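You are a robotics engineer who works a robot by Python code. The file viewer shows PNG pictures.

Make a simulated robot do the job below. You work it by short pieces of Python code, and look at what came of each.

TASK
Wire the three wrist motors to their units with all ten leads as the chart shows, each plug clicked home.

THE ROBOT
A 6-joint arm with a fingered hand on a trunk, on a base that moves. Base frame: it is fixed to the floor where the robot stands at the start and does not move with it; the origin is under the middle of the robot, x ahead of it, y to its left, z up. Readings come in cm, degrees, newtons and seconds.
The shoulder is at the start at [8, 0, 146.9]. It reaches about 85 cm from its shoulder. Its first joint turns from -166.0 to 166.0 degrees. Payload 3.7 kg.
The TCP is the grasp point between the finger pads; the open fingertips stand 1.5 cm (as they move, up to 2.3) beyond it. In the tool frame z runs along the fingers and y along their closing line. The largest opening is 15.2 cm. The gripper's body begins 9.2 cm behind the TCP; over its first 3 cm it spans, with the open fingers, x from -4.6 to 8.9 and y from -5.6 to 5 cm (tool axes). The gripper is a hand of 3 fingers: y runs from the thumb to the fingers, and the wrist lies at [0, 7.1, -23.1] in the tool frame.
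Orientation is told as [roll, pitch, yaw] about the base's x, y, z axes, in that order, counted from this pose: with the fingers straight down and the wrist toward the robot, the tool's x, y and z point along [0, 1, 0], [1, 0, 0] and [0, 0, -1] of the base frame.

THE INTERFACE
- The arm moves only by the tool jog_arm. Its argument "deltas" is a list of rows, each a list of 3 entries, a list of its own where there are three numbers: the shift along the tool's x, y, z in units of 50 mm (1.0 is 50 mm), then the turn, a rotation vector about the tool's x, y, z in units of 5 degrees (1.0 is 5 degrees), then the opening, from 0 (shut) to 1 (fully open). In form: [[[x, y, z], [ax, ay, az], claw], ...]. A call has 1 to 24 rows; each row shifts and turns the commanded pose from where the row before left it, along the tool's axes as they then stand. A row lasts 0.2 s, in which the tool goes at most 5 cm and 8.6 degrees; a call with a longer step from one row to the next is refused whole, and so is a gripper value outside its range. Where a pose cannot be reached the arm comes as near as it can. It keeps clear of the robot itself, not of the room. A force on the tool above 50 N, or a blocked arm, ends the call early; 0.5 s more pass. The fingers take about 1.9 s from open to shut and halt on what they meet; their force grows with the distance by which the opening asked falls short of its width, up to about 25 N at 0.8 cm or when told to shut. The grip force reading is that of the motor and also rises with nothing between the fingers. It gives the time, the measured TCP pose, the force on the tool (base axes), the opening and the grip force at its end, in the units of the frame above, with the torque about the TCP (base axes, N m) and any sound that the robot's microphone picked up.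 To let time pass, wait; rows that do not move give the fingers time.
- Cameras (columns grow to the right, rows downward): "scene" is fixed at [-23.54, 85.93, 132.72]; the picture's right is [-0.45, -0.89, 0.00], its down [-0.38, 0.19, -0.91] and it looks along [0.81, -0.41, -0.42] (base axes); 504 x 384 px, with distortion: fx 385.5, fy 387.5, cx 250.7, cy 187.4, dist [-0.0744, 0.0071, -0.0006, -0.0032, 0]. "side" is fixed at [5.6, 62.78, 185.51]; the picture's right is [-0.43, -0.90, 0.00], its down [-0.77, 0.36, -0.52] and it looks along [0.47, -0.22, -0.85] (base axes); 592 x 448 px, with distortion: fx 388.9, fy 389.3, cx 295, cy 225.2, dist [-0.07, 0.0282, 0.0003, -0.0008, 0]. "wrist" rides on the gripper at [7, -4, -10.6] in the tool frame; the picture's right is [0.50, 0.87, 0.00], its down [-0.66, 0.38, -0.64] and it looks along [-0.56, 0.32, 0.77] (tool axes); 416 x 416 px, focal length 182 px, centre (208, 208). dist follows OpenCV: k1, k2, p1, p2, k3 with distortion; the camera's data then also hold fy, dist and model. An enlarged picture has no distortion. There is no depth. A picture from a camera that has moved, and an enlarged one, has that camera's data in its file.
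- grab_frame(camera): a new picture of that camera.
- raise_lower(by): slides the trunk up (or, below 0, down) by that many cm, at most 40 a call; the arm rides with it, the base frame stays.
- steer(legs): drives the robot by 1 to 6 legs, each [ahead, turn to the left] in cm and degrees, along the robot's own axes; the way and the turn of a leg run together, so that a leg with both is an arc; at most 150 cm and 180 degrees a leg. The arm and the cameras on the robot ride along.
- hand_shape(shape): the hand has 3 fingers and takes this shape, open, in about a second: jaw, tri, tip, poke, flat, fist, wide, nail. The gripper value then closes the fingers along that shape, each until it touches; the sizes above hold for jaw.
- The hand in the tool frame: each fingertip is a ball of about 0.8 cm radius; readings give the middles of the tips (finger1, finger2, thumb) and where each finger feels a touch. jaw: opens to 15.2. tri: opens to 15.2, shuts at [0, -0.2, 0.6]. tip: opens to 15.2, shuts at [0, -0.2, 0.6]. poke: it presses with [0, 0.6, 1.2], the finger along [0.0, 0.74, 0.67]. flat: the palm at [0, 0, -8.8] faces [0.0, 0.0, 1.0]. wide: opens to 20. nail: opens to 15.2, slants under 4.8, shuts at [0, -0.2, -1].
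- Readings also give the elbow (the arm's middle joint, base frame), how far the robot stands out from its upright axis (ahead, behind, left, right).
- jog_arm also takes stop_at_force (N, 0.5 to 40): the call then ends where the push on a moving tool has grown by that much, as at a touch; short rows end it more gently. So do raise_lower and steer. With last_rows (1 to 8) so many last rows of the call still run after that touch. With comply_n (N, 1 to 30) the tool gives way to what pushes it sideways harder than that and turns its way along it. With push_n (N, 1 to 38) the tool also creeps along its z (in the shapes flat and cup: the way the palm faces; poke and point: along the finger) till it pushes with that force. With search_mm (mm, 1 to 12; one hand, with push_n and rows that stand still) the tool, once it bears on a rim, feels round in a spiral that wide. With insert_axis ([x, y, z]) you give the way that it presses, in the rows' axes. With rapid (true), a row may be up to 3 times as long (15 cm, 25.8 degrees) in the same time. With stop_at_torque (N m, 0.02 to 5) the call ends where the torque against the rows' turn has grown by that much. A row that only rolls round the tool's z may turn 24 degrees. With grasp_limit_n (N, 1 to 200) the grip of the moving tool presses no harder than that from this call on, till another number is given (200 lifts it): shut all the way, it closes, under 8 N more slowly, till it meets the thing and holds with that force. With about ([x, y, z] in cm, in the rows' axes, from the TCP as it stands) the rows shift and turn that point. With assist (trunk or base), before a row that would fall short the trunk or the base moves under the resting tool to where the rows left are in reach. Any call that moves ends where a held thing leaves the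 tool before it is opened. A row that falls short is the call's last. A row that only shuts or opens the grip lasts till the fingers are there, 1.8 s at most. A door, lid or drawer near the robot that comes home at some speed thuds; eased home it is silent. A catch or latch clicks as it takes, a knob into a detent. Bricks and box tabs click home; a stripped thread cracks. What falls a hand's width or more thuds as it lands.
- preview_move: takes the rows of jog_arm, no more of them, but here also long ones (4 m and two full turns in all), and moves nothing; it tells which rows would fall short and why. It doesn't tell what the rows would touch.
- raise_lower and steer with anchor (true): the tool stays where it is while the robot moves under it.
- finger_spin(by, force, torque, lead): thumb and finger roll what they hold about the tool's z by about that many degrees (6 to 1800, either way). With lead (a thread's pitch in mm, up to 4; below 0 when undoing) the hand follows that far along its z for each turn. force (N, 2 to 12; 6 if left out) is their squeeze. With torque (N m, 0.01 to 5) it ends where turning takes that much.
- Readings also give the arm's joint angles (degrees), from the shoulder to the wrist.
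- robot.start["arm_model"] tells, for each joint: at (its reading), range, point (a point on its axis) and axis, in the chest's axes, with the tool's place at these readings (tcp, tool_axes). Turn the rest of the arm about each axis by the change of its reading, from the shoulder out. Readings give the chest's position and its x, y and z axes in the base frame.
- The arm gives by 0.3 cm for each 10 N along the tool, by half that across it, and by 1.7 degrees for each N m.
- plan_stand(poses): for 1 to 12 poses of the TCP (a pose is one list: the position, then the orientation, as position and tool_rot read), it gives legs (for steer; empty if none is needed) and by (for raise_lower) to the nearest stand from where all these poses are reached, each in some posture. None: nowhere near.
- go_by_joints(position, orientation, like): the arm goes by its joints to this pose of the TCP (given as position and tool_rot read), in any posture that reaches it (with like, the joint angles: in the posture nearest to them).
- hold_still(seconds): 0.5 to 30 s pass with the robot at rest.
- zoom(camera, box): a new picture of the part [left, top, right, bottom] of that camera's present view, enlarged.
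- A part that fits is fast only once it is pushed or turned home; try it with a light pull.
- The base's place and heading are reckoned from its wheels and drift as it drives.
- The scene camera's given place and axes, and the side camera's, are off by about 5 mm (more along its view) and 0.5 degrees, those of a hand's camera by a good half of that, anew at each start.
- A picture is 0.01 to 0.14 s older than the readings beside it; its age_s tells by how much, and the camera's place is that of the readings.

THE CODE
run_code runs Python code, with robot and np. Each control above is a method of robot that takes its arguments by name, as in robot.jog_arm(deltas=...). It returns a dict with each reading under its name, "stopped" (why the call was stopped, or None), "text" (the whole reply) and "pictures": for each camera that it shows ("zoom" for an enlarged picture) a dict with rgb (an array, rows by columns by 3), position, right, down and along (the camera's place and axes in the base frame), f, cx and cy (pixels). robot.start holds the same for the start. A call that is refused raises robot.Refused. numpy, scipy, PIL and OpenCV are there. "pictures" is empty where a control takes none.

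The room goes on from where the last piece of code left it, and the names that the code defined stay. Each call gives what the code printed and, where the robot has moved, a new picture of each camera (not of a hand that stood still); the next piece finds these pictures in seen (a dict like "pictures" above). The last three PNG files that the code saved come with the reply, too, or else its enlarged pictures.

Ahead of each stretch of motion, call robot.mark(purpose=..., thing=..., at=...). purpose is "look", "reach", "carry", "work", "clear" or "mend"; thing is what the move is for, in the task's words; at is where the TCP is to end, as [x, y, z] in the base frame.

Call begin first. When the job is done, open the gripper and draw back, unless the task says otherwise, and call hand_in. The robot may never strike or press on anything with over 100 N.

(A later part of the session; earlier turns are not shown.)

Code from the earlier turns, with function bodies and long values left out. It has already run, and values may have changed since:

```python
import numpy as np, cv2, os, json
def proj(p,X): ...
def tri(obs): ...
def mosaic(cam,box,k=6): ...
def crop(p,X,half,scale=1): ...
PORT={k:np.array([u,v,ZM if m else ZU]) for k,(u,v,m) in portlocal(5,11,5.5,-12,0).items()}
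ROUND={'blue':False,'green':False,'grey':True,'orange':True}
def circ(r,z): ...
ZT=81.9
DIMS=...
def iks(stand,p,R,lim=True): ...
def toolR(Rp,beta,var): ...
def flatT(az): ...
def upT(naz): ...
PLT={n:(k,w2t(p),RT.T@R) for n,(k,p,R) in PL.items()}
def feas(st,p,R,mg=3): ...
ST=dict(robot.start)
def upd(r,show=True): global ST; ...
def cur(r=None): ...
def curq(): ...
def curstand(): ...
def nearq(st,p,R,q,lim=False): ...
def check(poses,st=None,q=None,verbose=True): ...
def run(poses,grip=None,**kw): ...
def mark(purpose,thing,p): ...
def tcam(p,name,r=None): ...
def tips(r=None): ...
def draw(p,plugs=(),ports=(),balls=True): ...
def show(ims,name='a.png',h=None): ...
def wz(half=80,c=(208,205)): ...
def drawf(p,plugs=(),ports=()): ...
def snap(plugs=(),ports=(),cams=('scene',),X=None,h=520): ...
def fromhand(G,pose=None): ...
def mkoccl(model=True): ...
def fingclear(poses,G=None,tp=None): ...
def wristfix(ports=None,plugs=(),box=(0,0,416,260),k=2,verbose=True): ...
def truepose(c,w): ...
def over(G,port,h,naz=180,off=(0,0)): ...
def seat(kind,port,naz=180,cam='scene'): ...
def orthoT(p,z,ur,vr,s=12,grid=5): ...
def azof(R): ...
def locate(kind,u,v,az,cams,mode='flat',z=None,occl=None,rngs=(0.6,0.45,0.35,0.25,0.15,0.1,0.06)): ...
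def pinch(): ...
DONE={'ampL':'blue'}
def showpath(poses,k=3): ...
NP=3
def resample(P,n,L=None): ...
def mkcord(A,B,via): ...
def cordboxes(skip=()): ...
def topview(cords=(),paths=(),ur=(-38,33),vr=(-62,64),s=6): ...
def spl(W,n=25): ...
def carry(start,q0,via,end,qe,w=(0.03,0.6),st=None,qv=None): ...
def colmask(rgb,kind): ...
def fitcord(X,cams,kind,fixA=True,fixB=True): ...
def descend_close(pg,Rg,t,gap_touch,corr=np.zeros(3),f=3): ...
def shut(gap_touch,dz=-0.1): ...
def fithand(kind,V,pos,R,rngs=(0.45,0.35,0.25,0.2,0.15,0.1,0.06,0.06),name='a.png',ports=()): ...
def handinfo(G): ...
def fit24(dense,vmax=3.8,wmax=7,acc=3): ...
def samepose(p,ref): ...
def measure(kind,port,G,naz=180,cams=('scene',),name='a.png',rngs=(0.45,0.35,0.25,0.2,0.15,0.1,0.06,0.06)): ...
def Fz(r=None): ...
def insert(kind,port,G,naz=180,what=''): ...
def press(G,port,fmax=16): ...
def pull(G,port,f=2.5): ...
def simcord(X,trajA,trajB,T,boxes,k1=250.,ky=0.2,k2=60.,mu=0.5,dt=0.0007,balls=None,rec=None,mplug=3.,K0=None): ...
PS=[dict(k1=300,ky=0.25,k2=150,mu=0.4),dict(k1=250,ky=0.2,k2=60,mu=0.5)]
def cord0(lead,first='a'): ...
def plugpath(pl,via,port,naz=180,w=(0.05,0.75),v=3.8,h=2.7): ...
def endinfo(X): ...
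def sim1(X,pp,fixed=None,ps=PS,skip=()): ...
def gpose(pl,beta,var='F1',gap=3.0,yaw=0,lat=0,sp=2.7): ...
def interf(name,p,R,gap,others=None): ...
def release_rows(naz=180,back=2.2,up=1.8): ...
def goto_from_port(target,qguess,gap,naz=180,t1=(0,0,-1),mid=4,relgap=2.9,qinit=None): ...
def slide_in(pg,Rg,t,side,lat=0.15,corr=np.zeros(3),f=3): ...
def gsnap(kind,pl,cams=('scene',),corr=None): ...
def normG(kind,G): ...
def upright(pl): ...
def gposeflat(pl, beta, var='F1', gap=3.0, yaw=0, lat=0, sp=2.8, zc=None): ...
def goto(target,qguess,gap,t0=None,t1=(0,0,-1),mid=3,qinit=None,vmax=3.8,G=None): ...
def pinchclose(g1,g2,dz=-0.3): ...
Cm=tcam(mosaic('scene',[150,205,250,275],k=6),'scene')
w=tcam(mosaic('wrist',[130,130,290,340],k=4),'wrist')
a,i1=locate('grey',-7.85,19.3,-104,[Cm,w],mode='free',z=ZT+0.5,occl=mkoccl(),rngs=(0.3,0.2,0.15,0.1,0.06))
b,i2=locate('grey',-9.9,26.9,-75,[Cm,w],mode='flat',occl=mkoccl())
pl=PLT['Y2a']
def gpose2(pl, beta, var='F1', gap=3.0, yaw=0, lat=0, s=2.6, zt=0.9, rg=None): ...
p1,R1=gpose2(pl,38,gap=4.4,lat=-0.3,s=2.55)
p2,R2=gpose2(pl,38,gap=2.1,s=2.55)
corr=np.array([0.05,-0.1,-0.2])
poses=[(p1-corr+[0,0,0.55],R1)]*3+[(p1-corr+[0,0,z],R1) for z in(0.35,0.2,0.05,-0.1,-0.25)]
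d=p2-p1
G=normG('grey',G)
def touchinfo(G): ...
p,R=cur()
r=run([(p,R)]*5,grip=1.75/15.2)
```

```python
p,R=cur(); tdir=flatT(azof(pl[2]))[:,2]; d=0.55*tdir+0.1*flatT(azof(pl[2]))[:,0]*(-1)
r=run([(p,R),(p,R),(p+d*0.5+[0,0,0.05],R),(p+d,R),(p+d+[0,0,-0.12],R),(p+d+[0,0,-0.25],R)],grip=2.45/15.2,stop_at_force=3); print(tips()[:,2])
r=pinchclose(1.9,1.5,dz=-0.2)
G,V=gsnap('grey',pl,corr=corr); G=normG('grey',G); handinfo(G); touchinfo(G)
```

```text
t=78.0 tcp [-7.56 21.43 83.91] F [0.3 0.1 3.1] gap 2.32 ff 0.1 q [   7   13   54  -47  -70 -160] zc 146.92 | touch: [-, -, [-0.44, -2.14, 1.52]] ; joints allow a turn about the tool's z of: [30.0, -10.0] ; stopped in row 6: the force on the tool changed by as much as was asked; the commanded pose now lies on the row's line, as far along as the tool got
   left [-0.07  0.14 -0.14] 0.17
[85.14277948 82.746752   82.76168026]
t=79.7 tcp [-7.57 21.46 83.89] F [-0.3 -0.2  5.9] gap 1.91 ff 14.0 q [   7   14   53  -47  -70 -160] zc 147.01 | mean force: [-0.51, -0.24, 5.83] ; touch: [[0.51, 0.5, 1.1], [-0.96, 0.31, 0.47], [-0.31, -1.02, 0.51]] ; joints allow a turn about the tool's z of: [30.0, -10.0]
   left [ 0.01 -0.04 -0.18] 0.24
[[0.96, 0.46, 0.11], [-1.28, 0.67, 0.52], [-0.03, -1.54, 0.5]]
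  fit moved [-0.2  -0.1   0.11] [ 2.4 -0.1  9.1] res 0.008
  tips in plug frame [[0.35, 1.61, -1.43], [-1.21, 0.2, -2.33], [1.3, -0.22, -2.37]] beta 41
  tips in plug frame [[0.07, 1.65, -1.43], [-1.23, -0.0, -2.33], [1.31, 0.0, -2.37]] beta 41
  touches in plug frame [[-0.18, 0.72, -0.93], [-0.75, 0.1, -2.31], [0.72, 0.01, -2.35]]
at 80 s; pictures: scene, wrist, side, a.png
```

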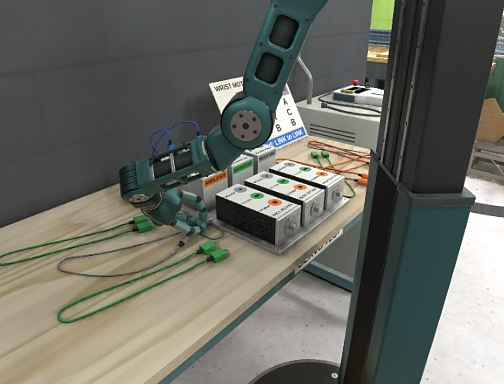

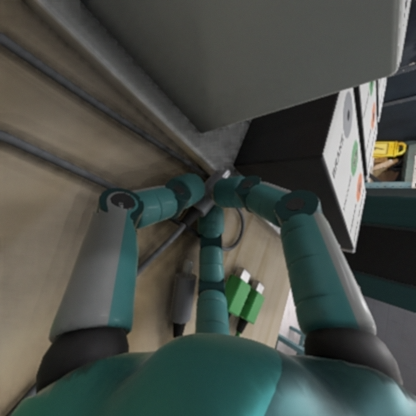

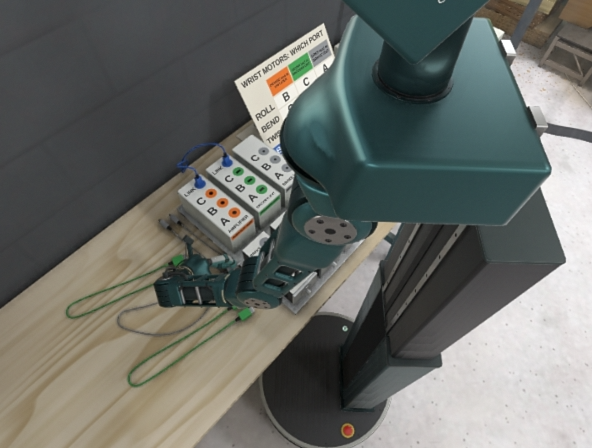

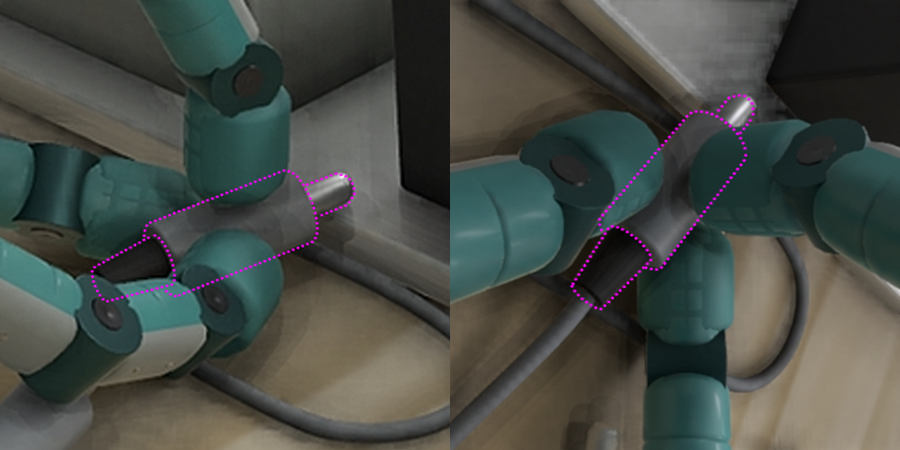

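```python
p,R=cur()
r=run([(p+[0,0,z],R) for z in(0.5,1.2,2.0,2.4,2.4,2.4,2.4,2.4)]); print(r['fingertips'])
G,V=gsnap('grey',('grey',*fromhand(G)),corr=corr); G=normG('grey',G); handinfo(G); touchinfo(G)
```

```text
t=81.8 tcp [-7.56 21.54 86.05] F [0.3 1.3 0.1] gap 1.88 ff 10.0 q [   7   11   63  -45  -74 -165] zc 146.87 | mean force: [-0.04, -0.04, -0.19] ; touch: [[0.21, 0.38, 0.88], [-0.93, 0.3, 0.51], [-0.33, -1.04, 0.52]] ; joints allow a turn about the tool's z of: [50.0, 0.0]
   left [-0.01 -0.08  0.24] 0.35
[[0.53, 0.44, 0.1], [-1.28, 0.67, 0.52], [-0.03, -1.54, 0.5]]
  fit moved [-0.08 -0.17 -0.  ] [5.3 0.8 5.9] res 0.010
  tips in plug frame [[0.13, 1.37, -1.82], [-1.1, 0.06, -2.35], [1.42, -0.2, -2.35]] beta 36
  tips in plug frame [[0.01, 1.37, -1.82], [-1.1, -0.04, -2.35], [1.44, -0.07, -2.35]] beta 36
  touches in plug frame [[-0.11, 0.67, -1.37], [-0.61, 0.06, -2.29], [0.85, -0.08, -2.34]]
at 82 s; pictures: scene, wrist, side, a.png
```

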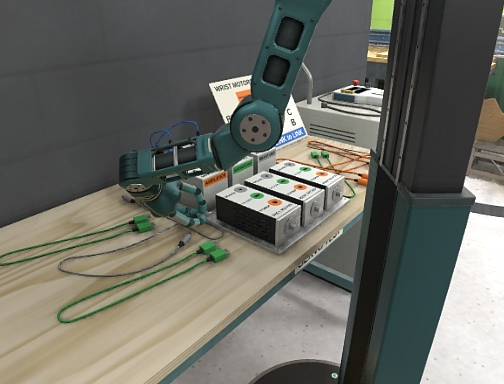

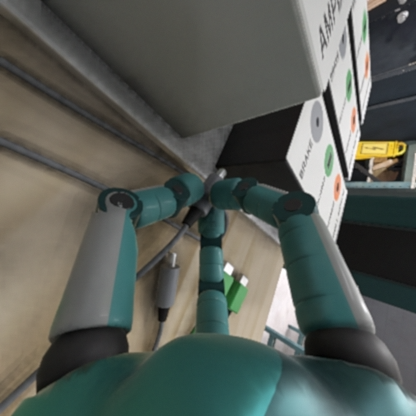

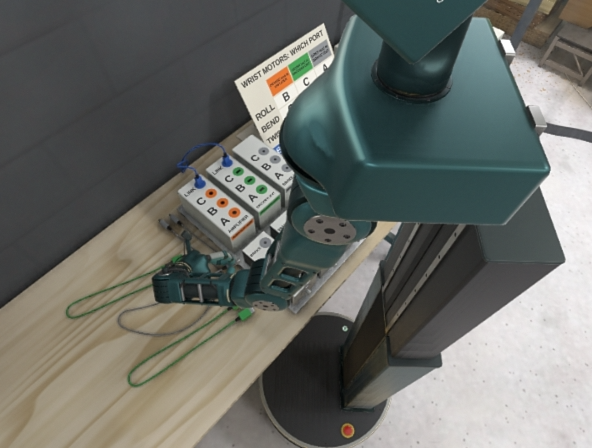

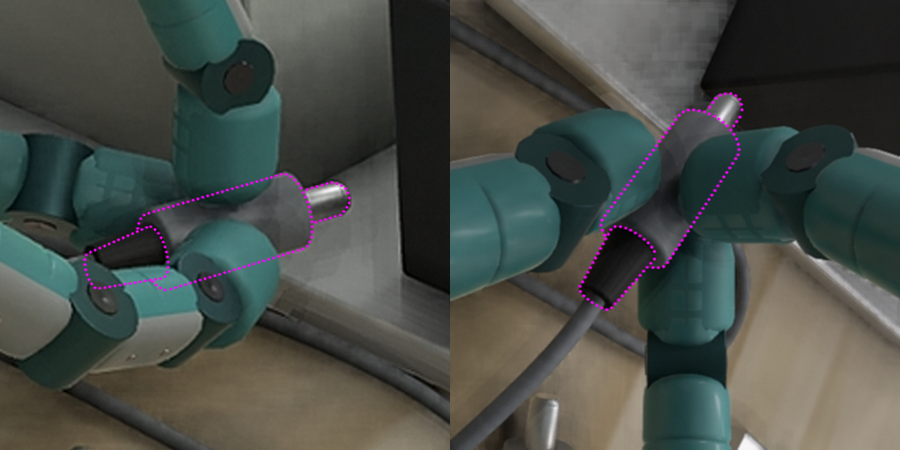

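```python
naz=160; end=over(G,'bendB',2.9,naz); qe=np.array([76,-25,115,-37,-36,-105.]); p0=cur()[0]
poses=fit24(carry(cur(),curq(),[p0+[0,1.2,4],(-8.5,18,97),(-11,9,99),end[0]+[0,0.7,2]],end,qe,w=(0.0,0.9)),vmax=3.3,wmax=6.5); c=check(poses); showpath(poses,2); print(fingclear(poses[1:-2]))
def held(r): return not r['stopped'] and r['finger_force']>3
if c['m']>2:
    mark('carry','grey lead for the BEND motor, first plug',end[0])
    r=run(poses); print(r['fingertips'])
    if held(r): G,V=measure('grey','bendB',G,naz); G=normG('grey',G); handinfo(G); touchinfo(G)
```

```text
rows 23 margins [ 85.  38.  16. 119.  25.   7.] hand 7.1 arm 16.8 maxdq 8 end [  79.  -26.  118.  -31.  -33. -109.]
   [[-8, 22, 87], [-8, 23, 90], [-8, 22, 93], [-8, 20, 95], [-8, 18, 97], [-9, 16, 98], [-10, 14, 99], [-10, 12, 99], [-11, 9, 99], [-12, 6, 99], [-13, 2, 98], [-13, 0, 95]]
2.1
t=86.9 tcp [-12.92   0.23  94.97] F [ 0.2  0.2 -0.6] gap 1.89 ff 10.8 q [  79  -26  118  -32  -32 -109] zc 146.87 | touch: [[0.24, 0.19, 0.82], [-0.97, 0.13, 0.5], [-0.3, -1.02, 0.5]] ; joints allow a turn about the tool's z of: [130.0, -10.0]
   left [ 0.05 -0.04  0.11] 0.14
[[0.62, 0.38, 0.21], [-1.28, 0.67, 0.52], [-0.03, -1.54, 0.5]]
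cam fix [ 0.2  -0.07 -0.12  0.07 -0.41  0.17] res 0.005 n 339
  fit moved [ 0.13  0.19 -0.11] [ 1.2 -0.7 40.1] res 0.005
  true-reading [ 0.24 -0.03 -0.03] plug-port [-0.01 -0.04  2.87] tilt/yaw [  0.5  -1.7 -39.8]
  tips in plug frame [[0.02, 1.36, -1.66], [-1.19, -0.05, -2.26], [1.35, -0.07, -2.27]] beta 34
  touches in plug frame [[-0.01, 0.66, -1.4], [-0.56, -0.04, -2.27], [0.77, -0.04, -2.26]]
at 87 s; pictures: scene, wrist, side, a.png
```

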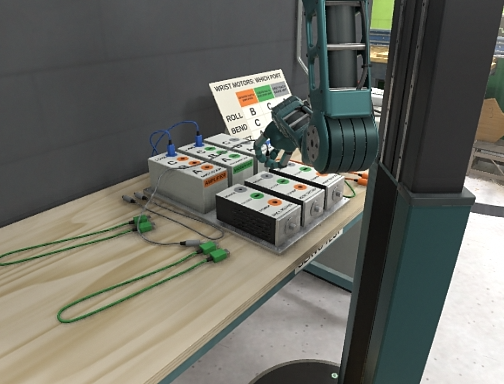

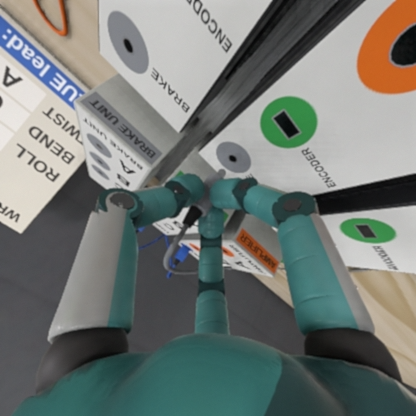

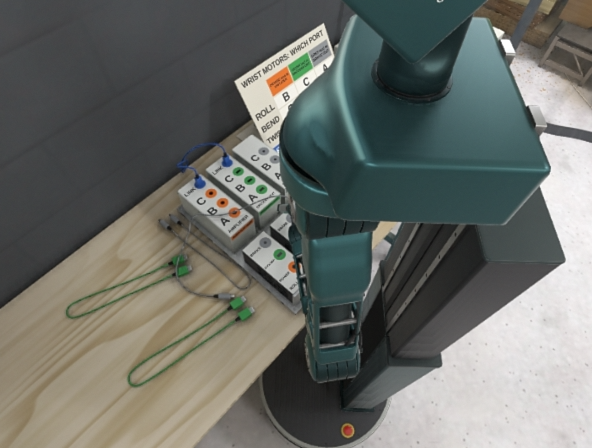

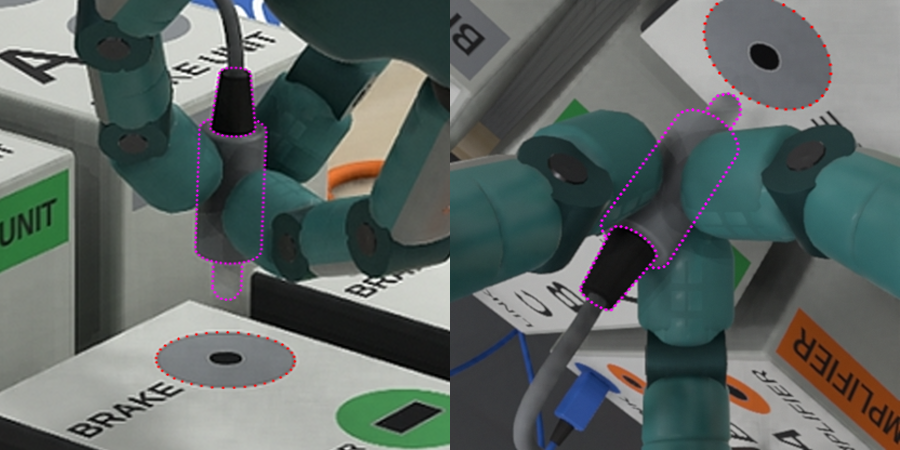

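```python
ok=insert('grey','bendB',G,naz,what='grey lead, plug into the BEND motor BRAKE port'); print(ST['fingertips'])
if ok: pull(G,'bendB')
show([seat('grey','bendB',naz)[1]])
```

```text
t=89.3 tcp [-12.86   0.24  93.18] F [-0.3 -0.2 -0.6] gap 1.9 ff 11.3 q [  77  -25  114  -37  -33 -104] zc 146.87 | touch: [[0.21, 0.3, 0.98], [-0.96, 0.25, 0.5], [-0.29, -0.97, 0.5]] ; joints allow a turn about the tool's z of: [320.0, -10.0] ; stopped in row 10: the force on the tool changed by as much as was asked; the commanded pose now lies on the row's line, as far along as the tool got
   left [ 0.02  0.03 -0.66] 0.25
   plug-port [-0.02 -0.04  1.06]
   NOT ENTERED
[[0.62, 0.4, 0.18], [-1.3, 0.74, 0.45], [-0.03, -1.54, 0.5]]
at 89 s; pictures: scene, wrist, side, a.png
```

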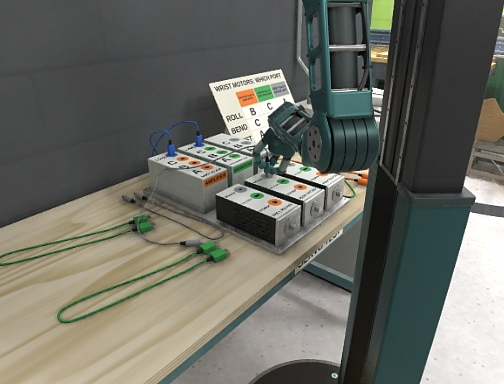

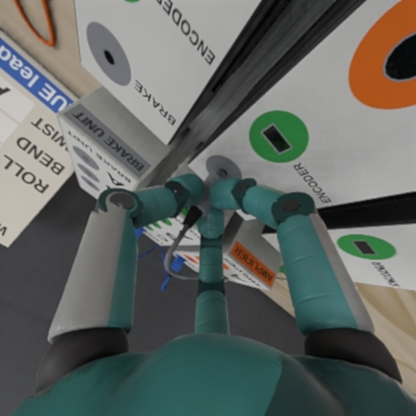

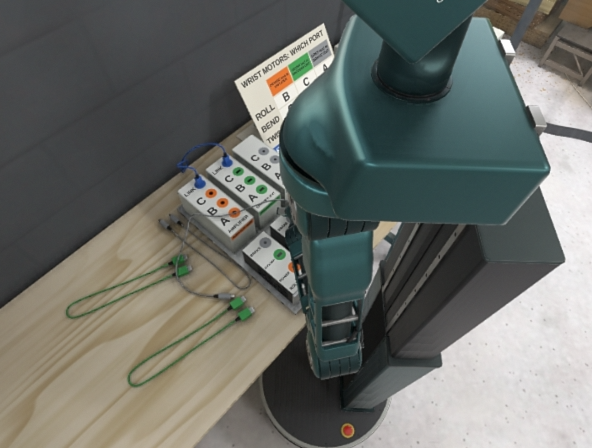

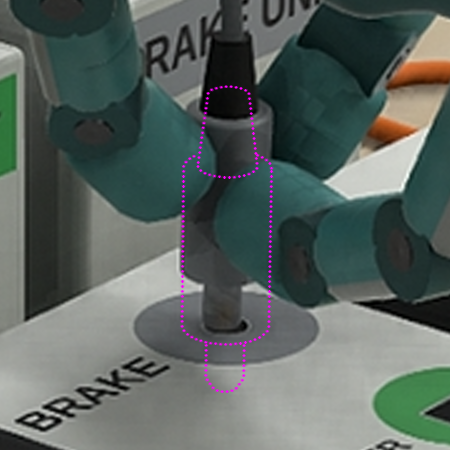

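```python
G,V=measure('grey','bendB',G,naz,name=None,rngs=(0.2,0.15,0.1,0.06,0.06)); G=normG('grey',G)
HOLE={'grey':(0.83,0.83),'orange':(1.33,1.33),'blue':(1.3,0.93),'green':(1.75,0.85)}
def closeup(kind,port,V,G,name='a.png'):
    ims=[]
    for k,v in V.items():
        sc_=v['f']/((PORT[port]-v['position'])@v['along']); q=crop(v,PORT[port]+[0,0,0.6],1.9*sc_,225/(1.9*sc_)); im=draw(q,[(kind,*fromhand(G))],[],False); w,h=HOLE[kind]
        P=circ(w/2,0)[::2] if ROUND[kind] else np.array([[a*h/2,b*w/2,0] for a in(-1,1) for b in(-1,1)])
        for x in proj(q,PORT[port]+P): cv2.circle(im,(int(x[0]),int(x[1])),1,(255,255,0),-1)
        ims.append(im)
    show(ims,name,h=450)
closeup('grey','bendB',V,G)
```

```text
cam fix [ 0.17 -0.14 -0.23  0.09 -0.35  0.15] res 0.004 n 282
  fit moved [-0.07  0.13 -0.21] [ 1.4 -0.2 -4.1] res 0.008
  true-reading [ 0.2  -0.1  -0.15] plug-port [ 0.09 -0.03  1.12] tilt/yaw [-0.4 -1.7  4.2]
at 89 s; pictures: a.png
```

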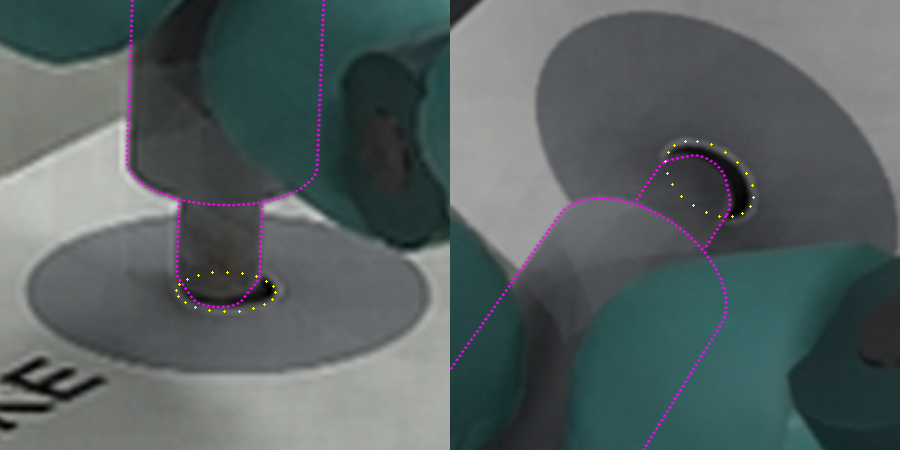

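```python
def enter(kind,port,G,naz):
    h0=(fromhand(G)[0]-PORT[port])[2]
    hs=[max(h0,1.2)]+list(np.arange(max(h0,1.2)-0.12,0.35,-0.17))
    r=run([over(G,port,h,naz) for h in hs],stop_at_force=5); d=fromhand(G)[0]-PORT[port]; print('   plug-port',d.round(2))
    if d[2]>0.85: print('   NOT ENTERED'); return False
    return True
ok=enter('grey','bendB',G,naz) and press(G,'bendB'); print(ST['fingertips'])
if ok: pull(G,'bendB')
show([seat('grey','bendB',naz)[1]])
```

```text
t=91.0 tcp [-12.96   0.15  92.63] F [-1.4  1.2  4.9] gap 1.91 ff 13.6 q [  76  -24  113  -38  -35 -103] zc 147.0 | touch: [[0.19, 0.3, 0.93], [-1.02, 0.3, 0.4], [-0.25, -0.96, 0.35]] ; joints allow a turn about the tool's z of: [320.0, -10.0]
   left [ 0.08  0.11 -0.14] 0.3
   plug-port [-0.07 -0.11  0.54]
t=92.7 tcp [-12.89   0.26  92.01] F [-3.2  1.9 12.7] gap 2.01 ff 15.5 q [  76  -24  111  -40  -34 -101] zc 146.83 | touch: [[0.21, 0.32, 0.97], [-1.01, 0.31, 0.42], [-0.32, -1.05, 0.43]] ; joints allow a turn about the tool's z of: [320.0, -10.0] ; heard: snap
   left [-0.08 -0.11 -0.52] 0.33
   plug-port [ 0.01 -0.   -0.07]
[[0.6, 0.24, -0.02], [-1.3, 0.74, 0.45], [0.04, -1.55, 0.45]]
t=94.2 tcp [-12.84   0.12  92.28] F [ 0.3 -0.3 -8.4] gap 1.85 ff 11.2 q [  76  -24  113  -39  -35 -103] zc 146.96 | mean force: [-0.16, -0.12, -7.71] ; touch: [[0.16, 0.26, 0.85], [-1.03, 0.3, 0.46], [-0.3, -0.98, 0.47]] ; joints allow a turn about the tool's z of: [320.0, -10.0]
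   left [-0.04  0.14  0.82] 0.7
   plug-port [ 0.03 -0.13  0.19]
at 94 s; pictures: scene, wrist, side, a.png
```

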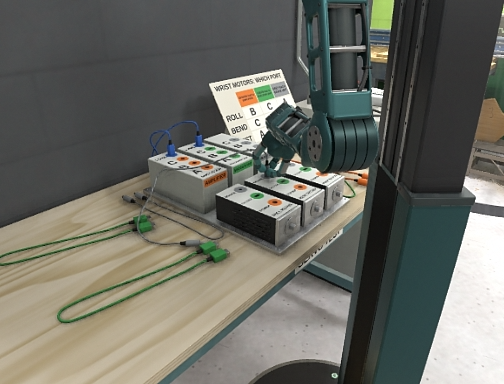

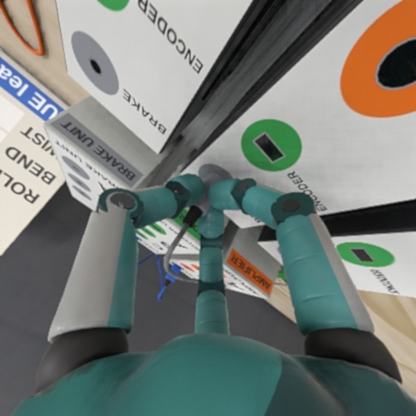

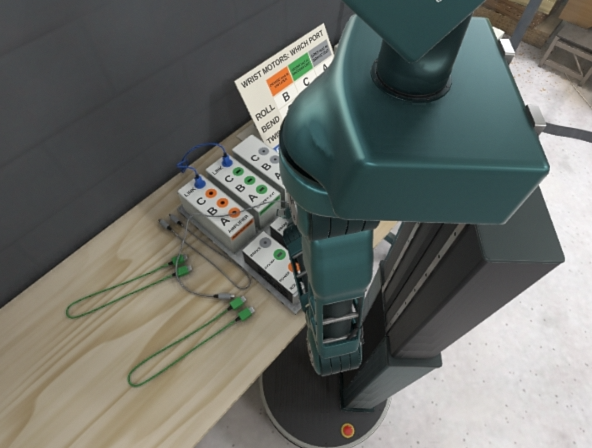

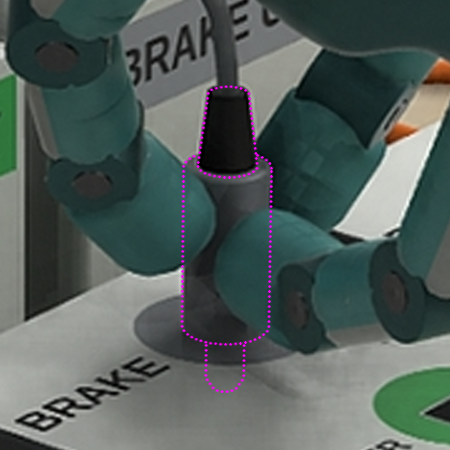

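```python
DONE['bendB']='grey'; PLT.pop('Y2a')
def pull(G,port,f=2.5):
    p,R=cur(); d=max(Fz(),0)/18.+0.15
    r=run([(p+[0,0,d*x],R) for x in(0.4,0.75,1,1,1)]); print('   plug-port',(fromhand(G)[0]-PORT[port]).round(2)); return r
Cm=tcam(mosaic('scene',[115,150,280,275],k=5),'scene'); Sm=tcam(mosaic('side',[150,190,290,335],k=5),'side')
show([Cm['rgb'],orthoT(Sm,ZT+0.8,(-26,22),(12,42),13)],h=624)
```

```text
at 94 s; pictures: a.png
```

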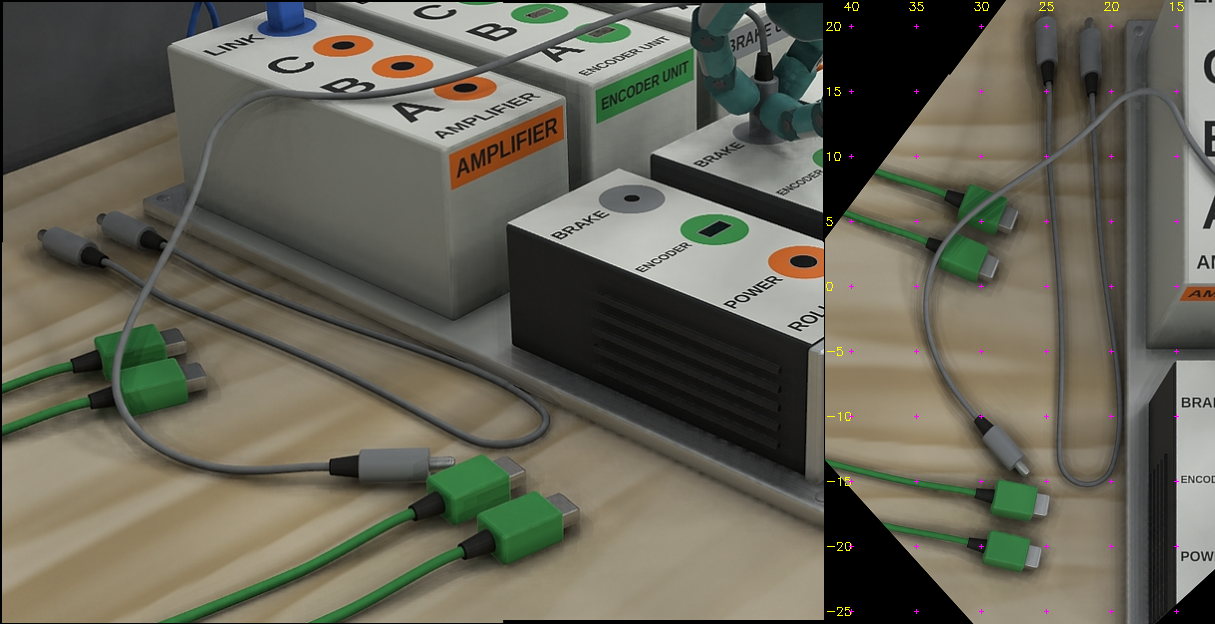

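```python
b,i2=locate('grey',-13.5,27.3,-137,[Cm,Sm],mode='free'); PLT['Y2b']=(b[0],b[1],flatT(azof(b[2]))); pl=PLT['Y2b']
for n,(u,v,az) in {'G1a':(5.3,28.4,-112),'G1b':(1.6,30,-112),'G2a':(-16.8,26,-101)}.items(): PLT[n],_=locate('green',u,v,az,[Cm,Sm],rngs=(0.3,0.2,0.1,0.06))
sC_=Cm['rgb'].shape[0]/624
def orthouv(x,y,ur=(-26,22),vr=(12,42),s=13,x0=825): return np.array([ur[1]-y/s,vr[1]-(x-x0)/s,ZT+0.8])
def epi(c1,poly1,c2,poly2):
    # triangulate two hand-traced polylines of one cord
    D2=spl(np.array(poly2,float),30); out=[]; j0=0
    for uv in poly1:
        e=[tri([(c1,np.array(uv,float)),(c2,x)]) for x in D2[j0:]]; j=int(np.argmin([x[1][0]+0.002*i for i,x in enumerate(e)])); j0+=j; out.append(e[j][0])
    return np.array(out)
polyS=[proj(Sm,orthouv(*q)) for q in[(975,418),(940,365),(925,305),(940,248),(980,195),(1045,160),(1105,110),(1145,90),(1180,115),(1215,170)]]
polyC=np.array([(325,467),(220,467),(150,440),(117,390),(130,310),(175,235),(205,150),(250,100),(340,95),(440,80)])*sC_
P3=epi(Cm,polyC,Sm,polyS); print(P3.round(1).tolist())
Xg,L=mkcord(pl[1:],(PORT['bendB'],upT(160)),[p for p in P3[1:]]+[(-3,6.5,96),(-8,3,97.3)]); print(L)
st=curstand()
for beta in(35,40):
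    p,R=gpose2(pl,beta,gap=2.8); print(beta,interf('Y2b',p,R,2.8),[q.round().astype(int).tolist() for q in iks(st,p,R)])
for nz in(160,170,180): print(nz,[q.round().astype(int).tolist() for q in iks(st,*over(G,'brkC',1,nz))])
```

```text
grey [-13.54  27.22  82.63] az -138.2 pitch 0.2 roll 1.5 res 0.006
green [ 5.33 28.45 82.68] az -111.9 pitch 0.0 roll 0.0 res 0.011
green [ 1.63 29.93 82.68] az -112.7 pitch 0.0 roll 0.0 res 0.008
green [-16.77  25.94  82.67] az -101.0 pitch 0.0 roll 0.0 res 0.008
[[-10.0, 30.5, 82.7], [-5.6, 33.2, 82.2], [-1.7, 34.3, 82.6], [1.6, 33.6, 83.8], [-1.5, 34.2, 89.6], [7.1, 25.6, 87.4], [8.8, 22.0, 90.5], [8.3, 19.1, 92.6], [4.3, 16.1, 93.0], [0.2, 14.8, 94.8]]
74.04095315386253
35 {'Y2b': [0.3, 0.66]} []
40 {'Y2b': [0.31, 0.66]} []
160 [[70, 17, 78, -39, -43, -102], [70, 17, 78, 141, 43, 78]]
170 [[74, 16, 78, -23, -36, -122], [74, 16, 78, 157, 36, 58]]
180 [[79, 18, 76, -1, -32, -147]]
at 94 s; pictures: none, as the robot has not moved
```

```python
Xg,L=mkcord(pl[1:],(PORT['bendB'],upT(160)),[(-5.6,33.2,82.3),(-1.7,34.3,82.6),(1.6,33.2,83.8),(4.8,29.5,85),(7.1,25.6,87.4),(8.8,22,90.5),(8.3,19.1,92.6),(4.3,15,93.3),(0,10,94),(-4,6,96.3),(-9,2.5,97.3)]); print(L)
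def scanz(tag,p,R,zs=(147,144,141,138,135,132,128,124,120),st=None):
    st=st or curstand(); s=''
    for z in zs:
        for q in feas((st[0],st[1],st[2],z),p,R,mg=2):
            if abs(q[0])<150 and q[1]>-40: s+=' %d%s'%(z,q.round().astype(int).tolist())
    print(tag,s.replace(', ',','))
scanz('Y2b',*gpose2(pl,38,gap=2.8))
scanz('Y2b F2',*gpose2(pl,44,'F2',gap=2.8))
scanz('brkC170',*over(G,'brkC',1,170),zs=(144,138,132))
scanz('Y1a',*gpose2(PLT['Y1a'],38,gap=2.8,yaw=-10))
scanz('Y1b',*gpose2(PLT['Y1b'],38,gap=2.8,yaw=-25))
scanz('rollB160',*over(G,'rollB',1,160),zs=(147,144,141,138))
scanz('G2a',*gpose2(PLT['G2a'],38,gap=3.4)); scanz('G1a',*gpose2(PLT['G1a'],38,gap=3.4));scanz('G1b',*gpose2(PLT['G1b'],38,gap=3.4))
```

```text
62.62970895679014
Y2b  144[5,30,33,-37,-89,-133] 141[5,24,50,-37,-98,-140] 138[5,22,61,-38,-105,-145] 135[5,21,70,-40,-110,-150]
Y2b F2  144[22,30,36,23,-100,108] 141[22,26,51,24,-110,113]
brkC170  144[74,16,84,-20,-41,-125] 144[74,16,84,160,41,55] 138[74,18,95,-17,-53,-131] 132[74,22,103,-15,-64,-134]
Y1a  147[39,23,37,52,-38,18] 147[39,23,37,-128,38,-162] 144[39,18,53,42,-46,30] 144[39,18,53,-138,46,-150] 141[39,16,64,38,-52,37] 141[39,16,64,-142,52,-143] 138[39,14,73,35,-58,42] 135[39,14,81,33,-64,47] 132[39,13,87,31,-70,50]
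Y1b  147[37,23,38,44,-28,37] 147[37,23,38,-136,28,-143] 144[37,18,54,33,-36,50] 144[37,18,54,-147,36,-130] 141[37,15,65,28,-43,56] 141[37,15,65,-152,43,-124] 138[37,14,74,25,-50,61] 138[37,14,74,-155,50,-119] 135[37,13,81,23,-56,64] 132[37,13,88,21,-62,67]
rollB160  147[29,-29,116,-61,-71,-65] 144[29,-29,123,-60,-74,-71] 141[29,-30,129,-58,-77,-76] 138[29,-29,136,-57,-81,-82]
G2a  147[-14,8,62,-43,-82,-150] 144[-14,5,72,-43,-88,-155] 141[-14,3,81,-43,-93,-160] 138[-14,2,89,-43,-98,-165] 135[-14,2,96,-44,-103,-170]
G1a 
G1b  135[4,46,22,-45,-77,-154] 132[4,40,42,-43,-87,-163]
at 94 s; pictures: none, as the robot has not moved
```

```python
def portgaps(X,skip=()):
    D=resample(X[NP:-NP],200)[0]; o={}
    for n,P in PORT.items():
        if n in DONE or n in skip: continue
        m=(D[:,2]<P[2]+5)&(D[:,2]>P[2]-0.3)
        if m.any():
            d=np.linalg.norm(D[m,:2]-P[:2],axis=1); i=d.argmin()
            if d[i]<2.6: o[n]=(round(float(d[i]),1),round(float(D[m][i,2]-P[2]),1))
    return o
def tryroutes(X,pl,fixed,port,routes,naz=180,ps=PS,vr=(-32,42),s=4.5,w=(0.03,0.6)):
    ims=[]
    for via in routes:
        pp=plugpath(pl,via,port,naz,w=w); o=sim1(X,pp,fixed,ps); print(len(pp),[portgaps(x,[port]) for x in o])
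        ims.append(topview([(c_,x) for c_,x in zip([(0,0,0),(150,0,150),(0,150,150)],o)],[[p for p,R in pp]],vr=vr,s=s))
    show(ims)
routes=[[(-13,24,92),(-9,10,101),(2,-6,102)],
[(-13,24,92),(-12,10,102),(-10,-8,104),(-4,-22,104),(6,-20,101)],
[(-13,25,92),(-14,12,106),(-14,-8,114),(-8,-26,112),(3,-24,104)],
[(-14,24,92),(-18,8,102),(-18,-14,104),(-10,-36,102),(2,-28,102)]]
tryroutes(Xg,pl,'bendB','brkC',routes,170,vr=(-40,40))
```

```text
29 [{'ampA': (2.4, 0.7), 'ampB': (1.6, 0.4), 'encA': (1.9, 2.5), 'encB': (1.4, 4.5)}, {'ampA': (0.5, 0.4), 'ampB': (0.9, 0.6), 'encB': (2.2, 1.0), 'encC': (2.5, 1.7)}]
32 [{}, {'ampA': (2.2, 0.3), 'encB': (1.8, 0.3), 'encC': (1.3, 2.2)}]
34 [{'brkA': (1.6, 0.4), 'brkB': (2.5, 0.3)}, {}]
37 [{'brkA': (0.2, 1.5)}, {'brkB': (1.3, 0.3)}]
at 94 s; pictures: a.png
```

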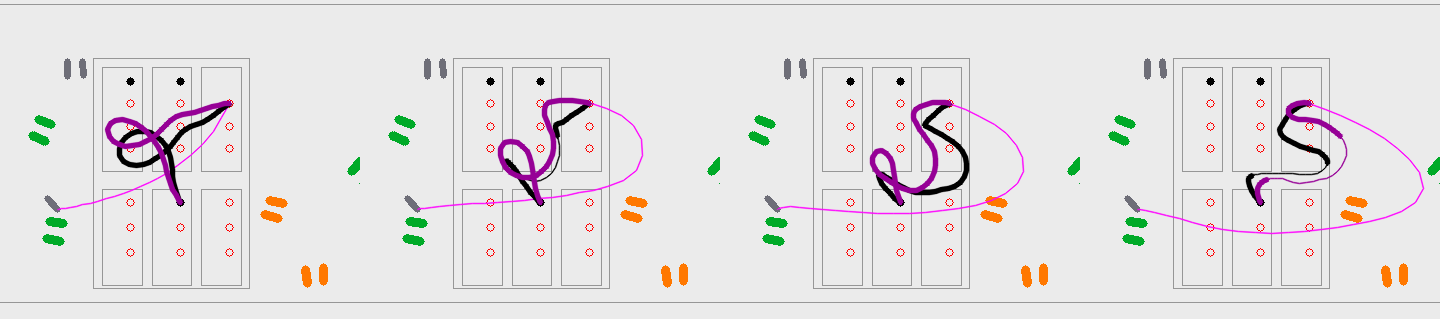

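```python
def withz(st,z): return (st[0],st[1],st[2],z)
st=curstand(); dz=-3.5; st2=withz(st,st[3]+dz)
pg,Rg=gpose2(pl,38,gap=2.7,s=2.5); qg=nearq(st2,pg,Rg,np.array([5,28,40,-37,-92,-135.])); print(qg.round())
Gn=(Rg.T@(pl[1]-pg),Rg.T@pl[2])
for nz in(150,160):
    end=over(Gn,'brkC',2.6,nz)
    ps_=fit24(carry((pg,Rg),qg,[pg+[0,-1,4],(-13,22,97),(-14,8,106),(-12,-10,110),(-6,-24,109),(4,-21,104),end[0]+[0,-1.5,2]],end,np.array([70,17,78,-39,-43,-102.]),w=(0.02,0.5),st=st2)); check(ps_,st2,qg)
poses,g,c=goto_from_port((pg+[0,0,1.8-dz],Rg),qg,2.7,naz=160,t1=(-0.3,0,-1),mid=5,relgap=2.6)
```

```text
[   5.   27.   39.  -37.  -92. -135.]
  rows 27 margins [ 66.  54.  -5. 116.  -1.  24.] hand 6.0 arm 13.4 maxdq 21 end [ 66.  15.  89. -48. -56. -92.]
  rows 24 margins [ 61.  54.  -6. 124.  -0.  21.] hand 6.8 arm 13.4 maxdq 26 end [  70.   14.   91.  -35.  -47. -107.]
  rows 27 margins [ 87.  27.   9. 125.  10.  33.] hand 2.3 arm 15.0 maxdq 11 end [   5.   25.   49.  -37.  -97. -139.]
   [[-13, 0, 92], [-14, 0, 93], [-18, 4, 101], [-11, 9, 103], [-8, 16, 101], [-9, 21, 99], [-11, 25, 96], [-11, 28, 93], [-11, 29, 90]]
   finger clearance 4.86
at 94 s; pictures: none, as the robot has not moved
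```

```python
if c['m']>1.5:
    mark('reach','grey lead for the BEND motor, second plug',pg)
    r=run(poses,grip=g)
    r=upd(robot.raise_lower(by=dz))
    w=wz(70)
    c,wc=wristfix([],[PLT[n] for n in('Y2b','G2a','G2b')],box=(100,80,330,330),k=3); corr=truepose(c,wc)[0]-cur()[0]; print(corr.round(2))
    show([drawf(samepose(wz(70),wc),[PLT['Y2b'],PLT['G2a']]),seat('grey','bendB',160)[1]],h=420)
```

```text
t=100.9 tcp [-11.29  28.89  91.34] F [ 0.1 -0.  -0.4] gap 2.69 ff 0.1 q [  10   18   71  -33 -104 -139] zc 147.04 | joints allow a turn about the tool's z of: [30.0, -30.0]
t=101.9 tcp [-11.85  28.97  89.44] F [-1.1 -0.2  0.5] gap 2.69 ff 0.1 q [   4   24   50  -37  -98 -139] zc 146.77 | joints allow a turn about the tool's z of: [20.0, -30.0]
   left [ 0.14 -0.12 -0.14] 0.34
t=103.0 tcp [-11.91  28.98  85.85] F [0.8 0.6 0.1] gap 2.69 ff 0.0 q [   4   24   49  -37  -97 -139] zc 143.62 | 
cam fix [-0.05 -0.04  0.09  0.02 -0.43 -0.16] res 0.011 n 197
[ 0.03 -0.01  0.02]
at 103 s; pictures: scene, wrist, side, a.png
```

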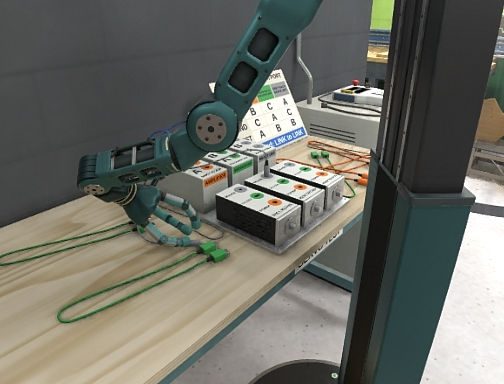

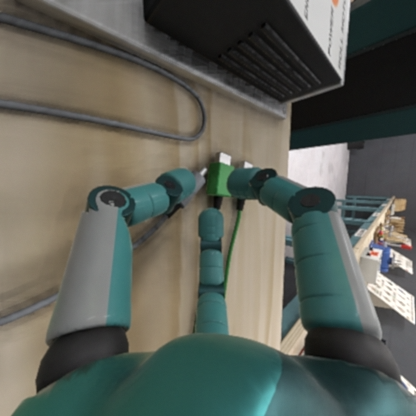

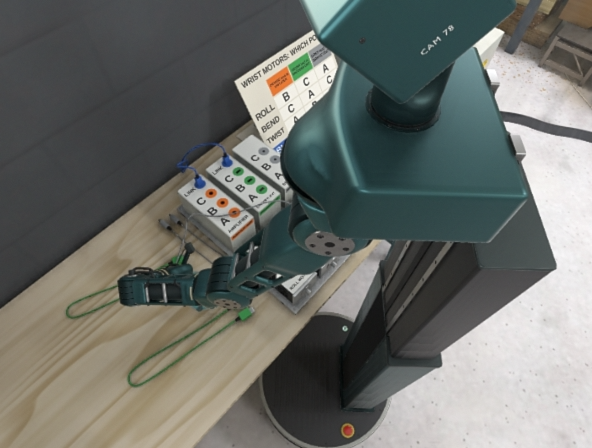

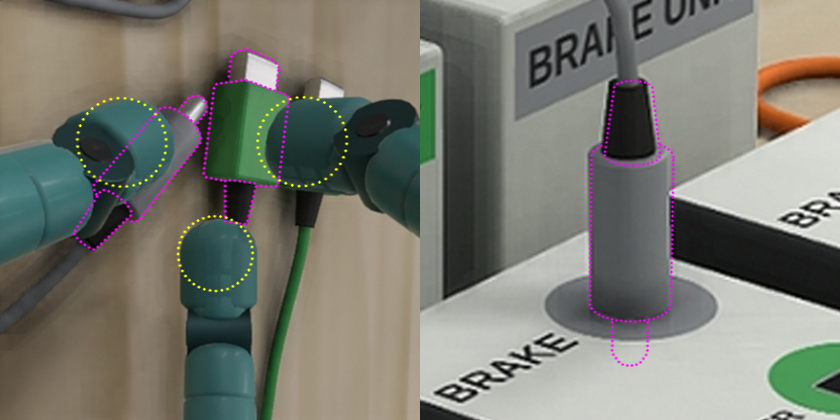

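```python
r=descend_close(pg,Rg,None,2.0,corr); print(tips()[:,2])
if 'touch' in r and abs(tips()[1:,2].mean()-82.78)<0.17:
    r=pinchclose(2.0,1.52,dz=-0.25)
    G,V=gsnap('grey',pl,corr=corr); G=normG('grey',G); handinfo(G); touchinfo(G)
```

```text
t=105.3 tcp [-11.53  28.87  84.01] F [0.3 0.1 0.6] gap 2.7 ff 0.1 q [   5   28   39  -37  -91 -135] zc 143.56 | touch: [-, -, [-0.46, -2.32, 1.54]] ; joints allow a turn about the tool's z of: [10.0, -30.0] ; stopped in row 8: the force on the tool changed by as much as was asked; the commanded pose now lies on the row's line, as far along as the tool got
   left [-0.21 -0.   -0.45] 0.24
   below plan [0.21 0.   0.02]
[85.39147657 82.84883228 82.77120482]
t=106.7 tcp [-11.6   28.97  83.82] F [0.7 0.7 5.1] gap 1.99 ff 17.2 q [   5   28   38  -37  -91 -135] zc 143.54 | mean force: [-0.34, 0.75, 4.32] ; touch: [[-0.3, -0.22, 0.48], [-1.02, 0.15, 0.76], [-0.41, -1.18, 0.5]] ; joints allow a turn about the tool's z of: [10.0, -30.0]
   left [ 0.08 -0.11 -0.06] 0.0
[[0.04, 0.03, -0.32], [-1.13, 0.61, 0.42], [0.03, -1.46, 0.36]]
  fit moved [-0.07  0.03  0.03] [-0.1  0.  48.5] res 0.008
  tips in plug frame [[1.08, 0.89, -2.86], [-0.41, 1.03, -2.72], [1.16, -0.74, -2.79]] beta 38
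  tips in plug frame [[0.04, 1.4, -2.86], [-1.05, 0.37, -2.72], [1.32, 0.39, -2.79]] beta 38
  touches in plug frame [[0.09, 0.57, -2.49], [-0.59, 0.05, -2.54], [0.86, 0.11, -2.83]]
at 107 s; pictures: scene, wrist, side, a.png
```

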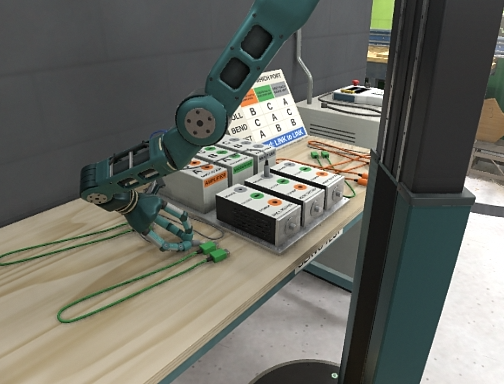

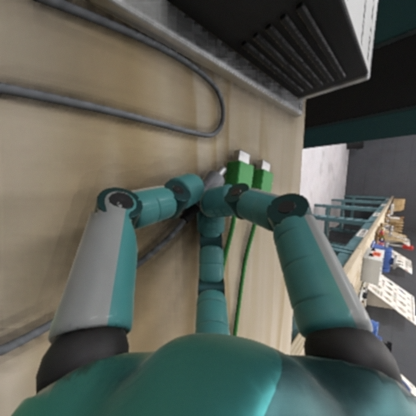

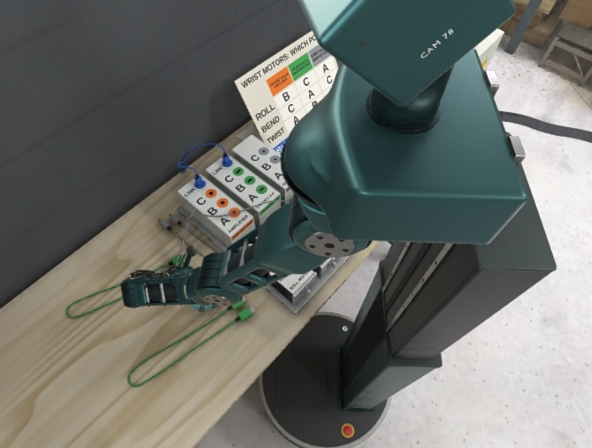

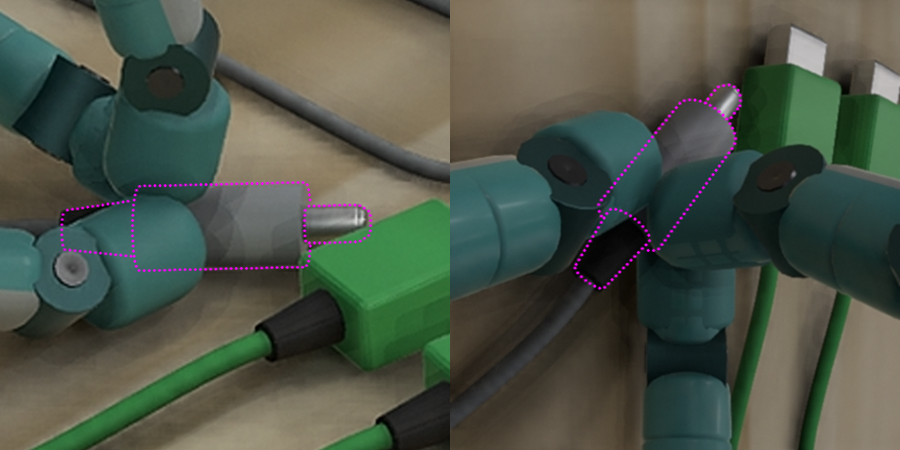

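```python
p,R=cur(); T0_=np.array(ST['fingertips'])
r=run([(p+[0,0,z],R) for z in(0.4,0.8,1.0,1.0,1.0,1.0,1.0)]); print(r['fingertips'])
if held(r):
    G,V=gsnap('grey',('grey',*fromhand(G)),corr=corr); G=normG('grey',G); handinfo(G); touchinfo(G)
```

```text
t=108.6 tcp [-11.69  28.78  84.6 ] F [-0.1 -0.4  0.7] gap 1.65 ff 3.6 q [   5   26   44  -37  -94 -137] zc 143.55 | mean force: [-0.15, 0.05, -0.26] ; touch: [-, [-1.1, 0.13, 0.82], [-0.43, -0.95, 0.61]] ; joints allow a turn about the tool's z of: [10.0, -30.0]
   left [0.09 0.19 0.22] 0.1
[[0.76, 0.49, 0.31], [-1.16, 0.72, 0.58], [-0.01, -1.58, 0.55]]
  fit moved [ 0.03 -0.19  0.  ] [-0.3  1.6  4.6] res 0.008
  tips in plug frame [[0.17, 1.87, -1.83], [-1.07, 0.59, -2.61], [1.48, 0.28, -2.66]] beta 39
  tips in plug frame [[0.07, 1.88, -1.83], [-1.1, 0.52, -2.61], [1.47, 0.37, -2.66]] beta 39
  touches in plug frame [None, [-0.57, 0.17, -2.56], [0.71, 0.31, -2.67]]
at 109 s; pictures: scene, wrist, side, a.png
```

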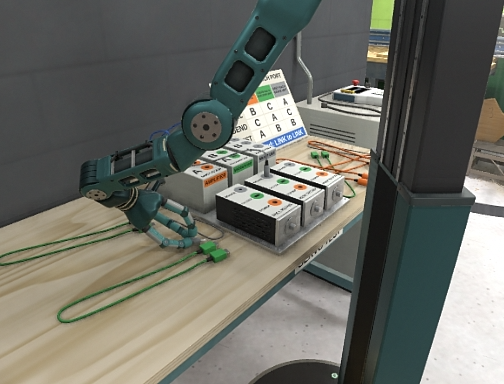

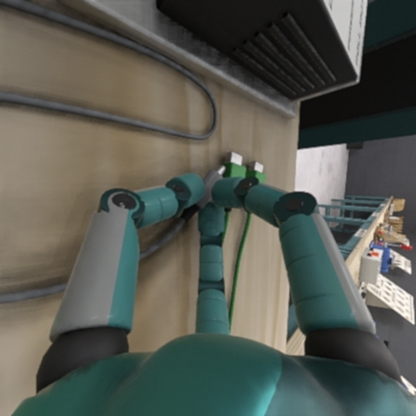

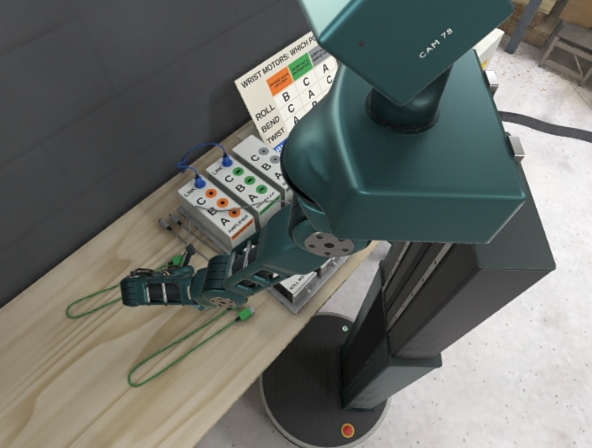

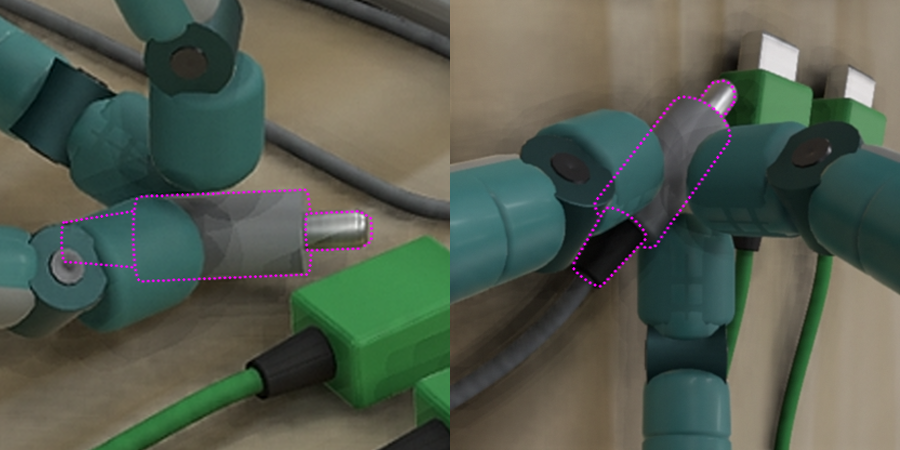

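```python
p,R=cur()
r=run([(p+[0,0,z],R) for z in(0,0,0,0,0,0)],grip=1.18/15.2,grasp_limit_n=6); print(r['fingertips'])
if held(r):
    G,V=gsnap('grey',('grey',*fromhand(G)),corr=corr); G=normG('grey',G); handinfo(G); touchinfo(G)
```

```text
t=109.9 tcp [-11.69  28.78  84.59] F [-0.5 -0.7  0.1] gap 1.83 ff 3.2 q [   5   26   44  -37  -94 -137] zc 143.55 | mean force: [0.18, -0.28, 0.04] ; touch: [-, [-1.21, 0.03, 0.67], [-0.54, -1.15, 0.54]] ; joints allow a turn about the tool's z of: [10.0, -30.0]
   left [0.   0.   0.01] 0.0
[[1.09, 0.58, 0.44], [-1.18, 0.71, 0.51], [-0.01, -1.58, 0.55]]
  fit moved [-0.03 -0.12 -0.08] [ 1.4 -0.4 -0.9] res 0.007
  tips in plug frame [[0.13, 2.14, -1.49], [-1.1, 0.59, -2.61], [1.47, 0.45, -2.6]] beta 37
  tips in plug frame [[0.16, 2.14, -1.49], [-1.09, 0.6, -2.61], [1.47, 0.43, -2.6]] beta 37
  touches in plug frame [None, [-0.52, 0.2, -2.69], [0.84, 0.25, -2.77]]
at 110 s; pictures: scene, wrist, side, a.png
```

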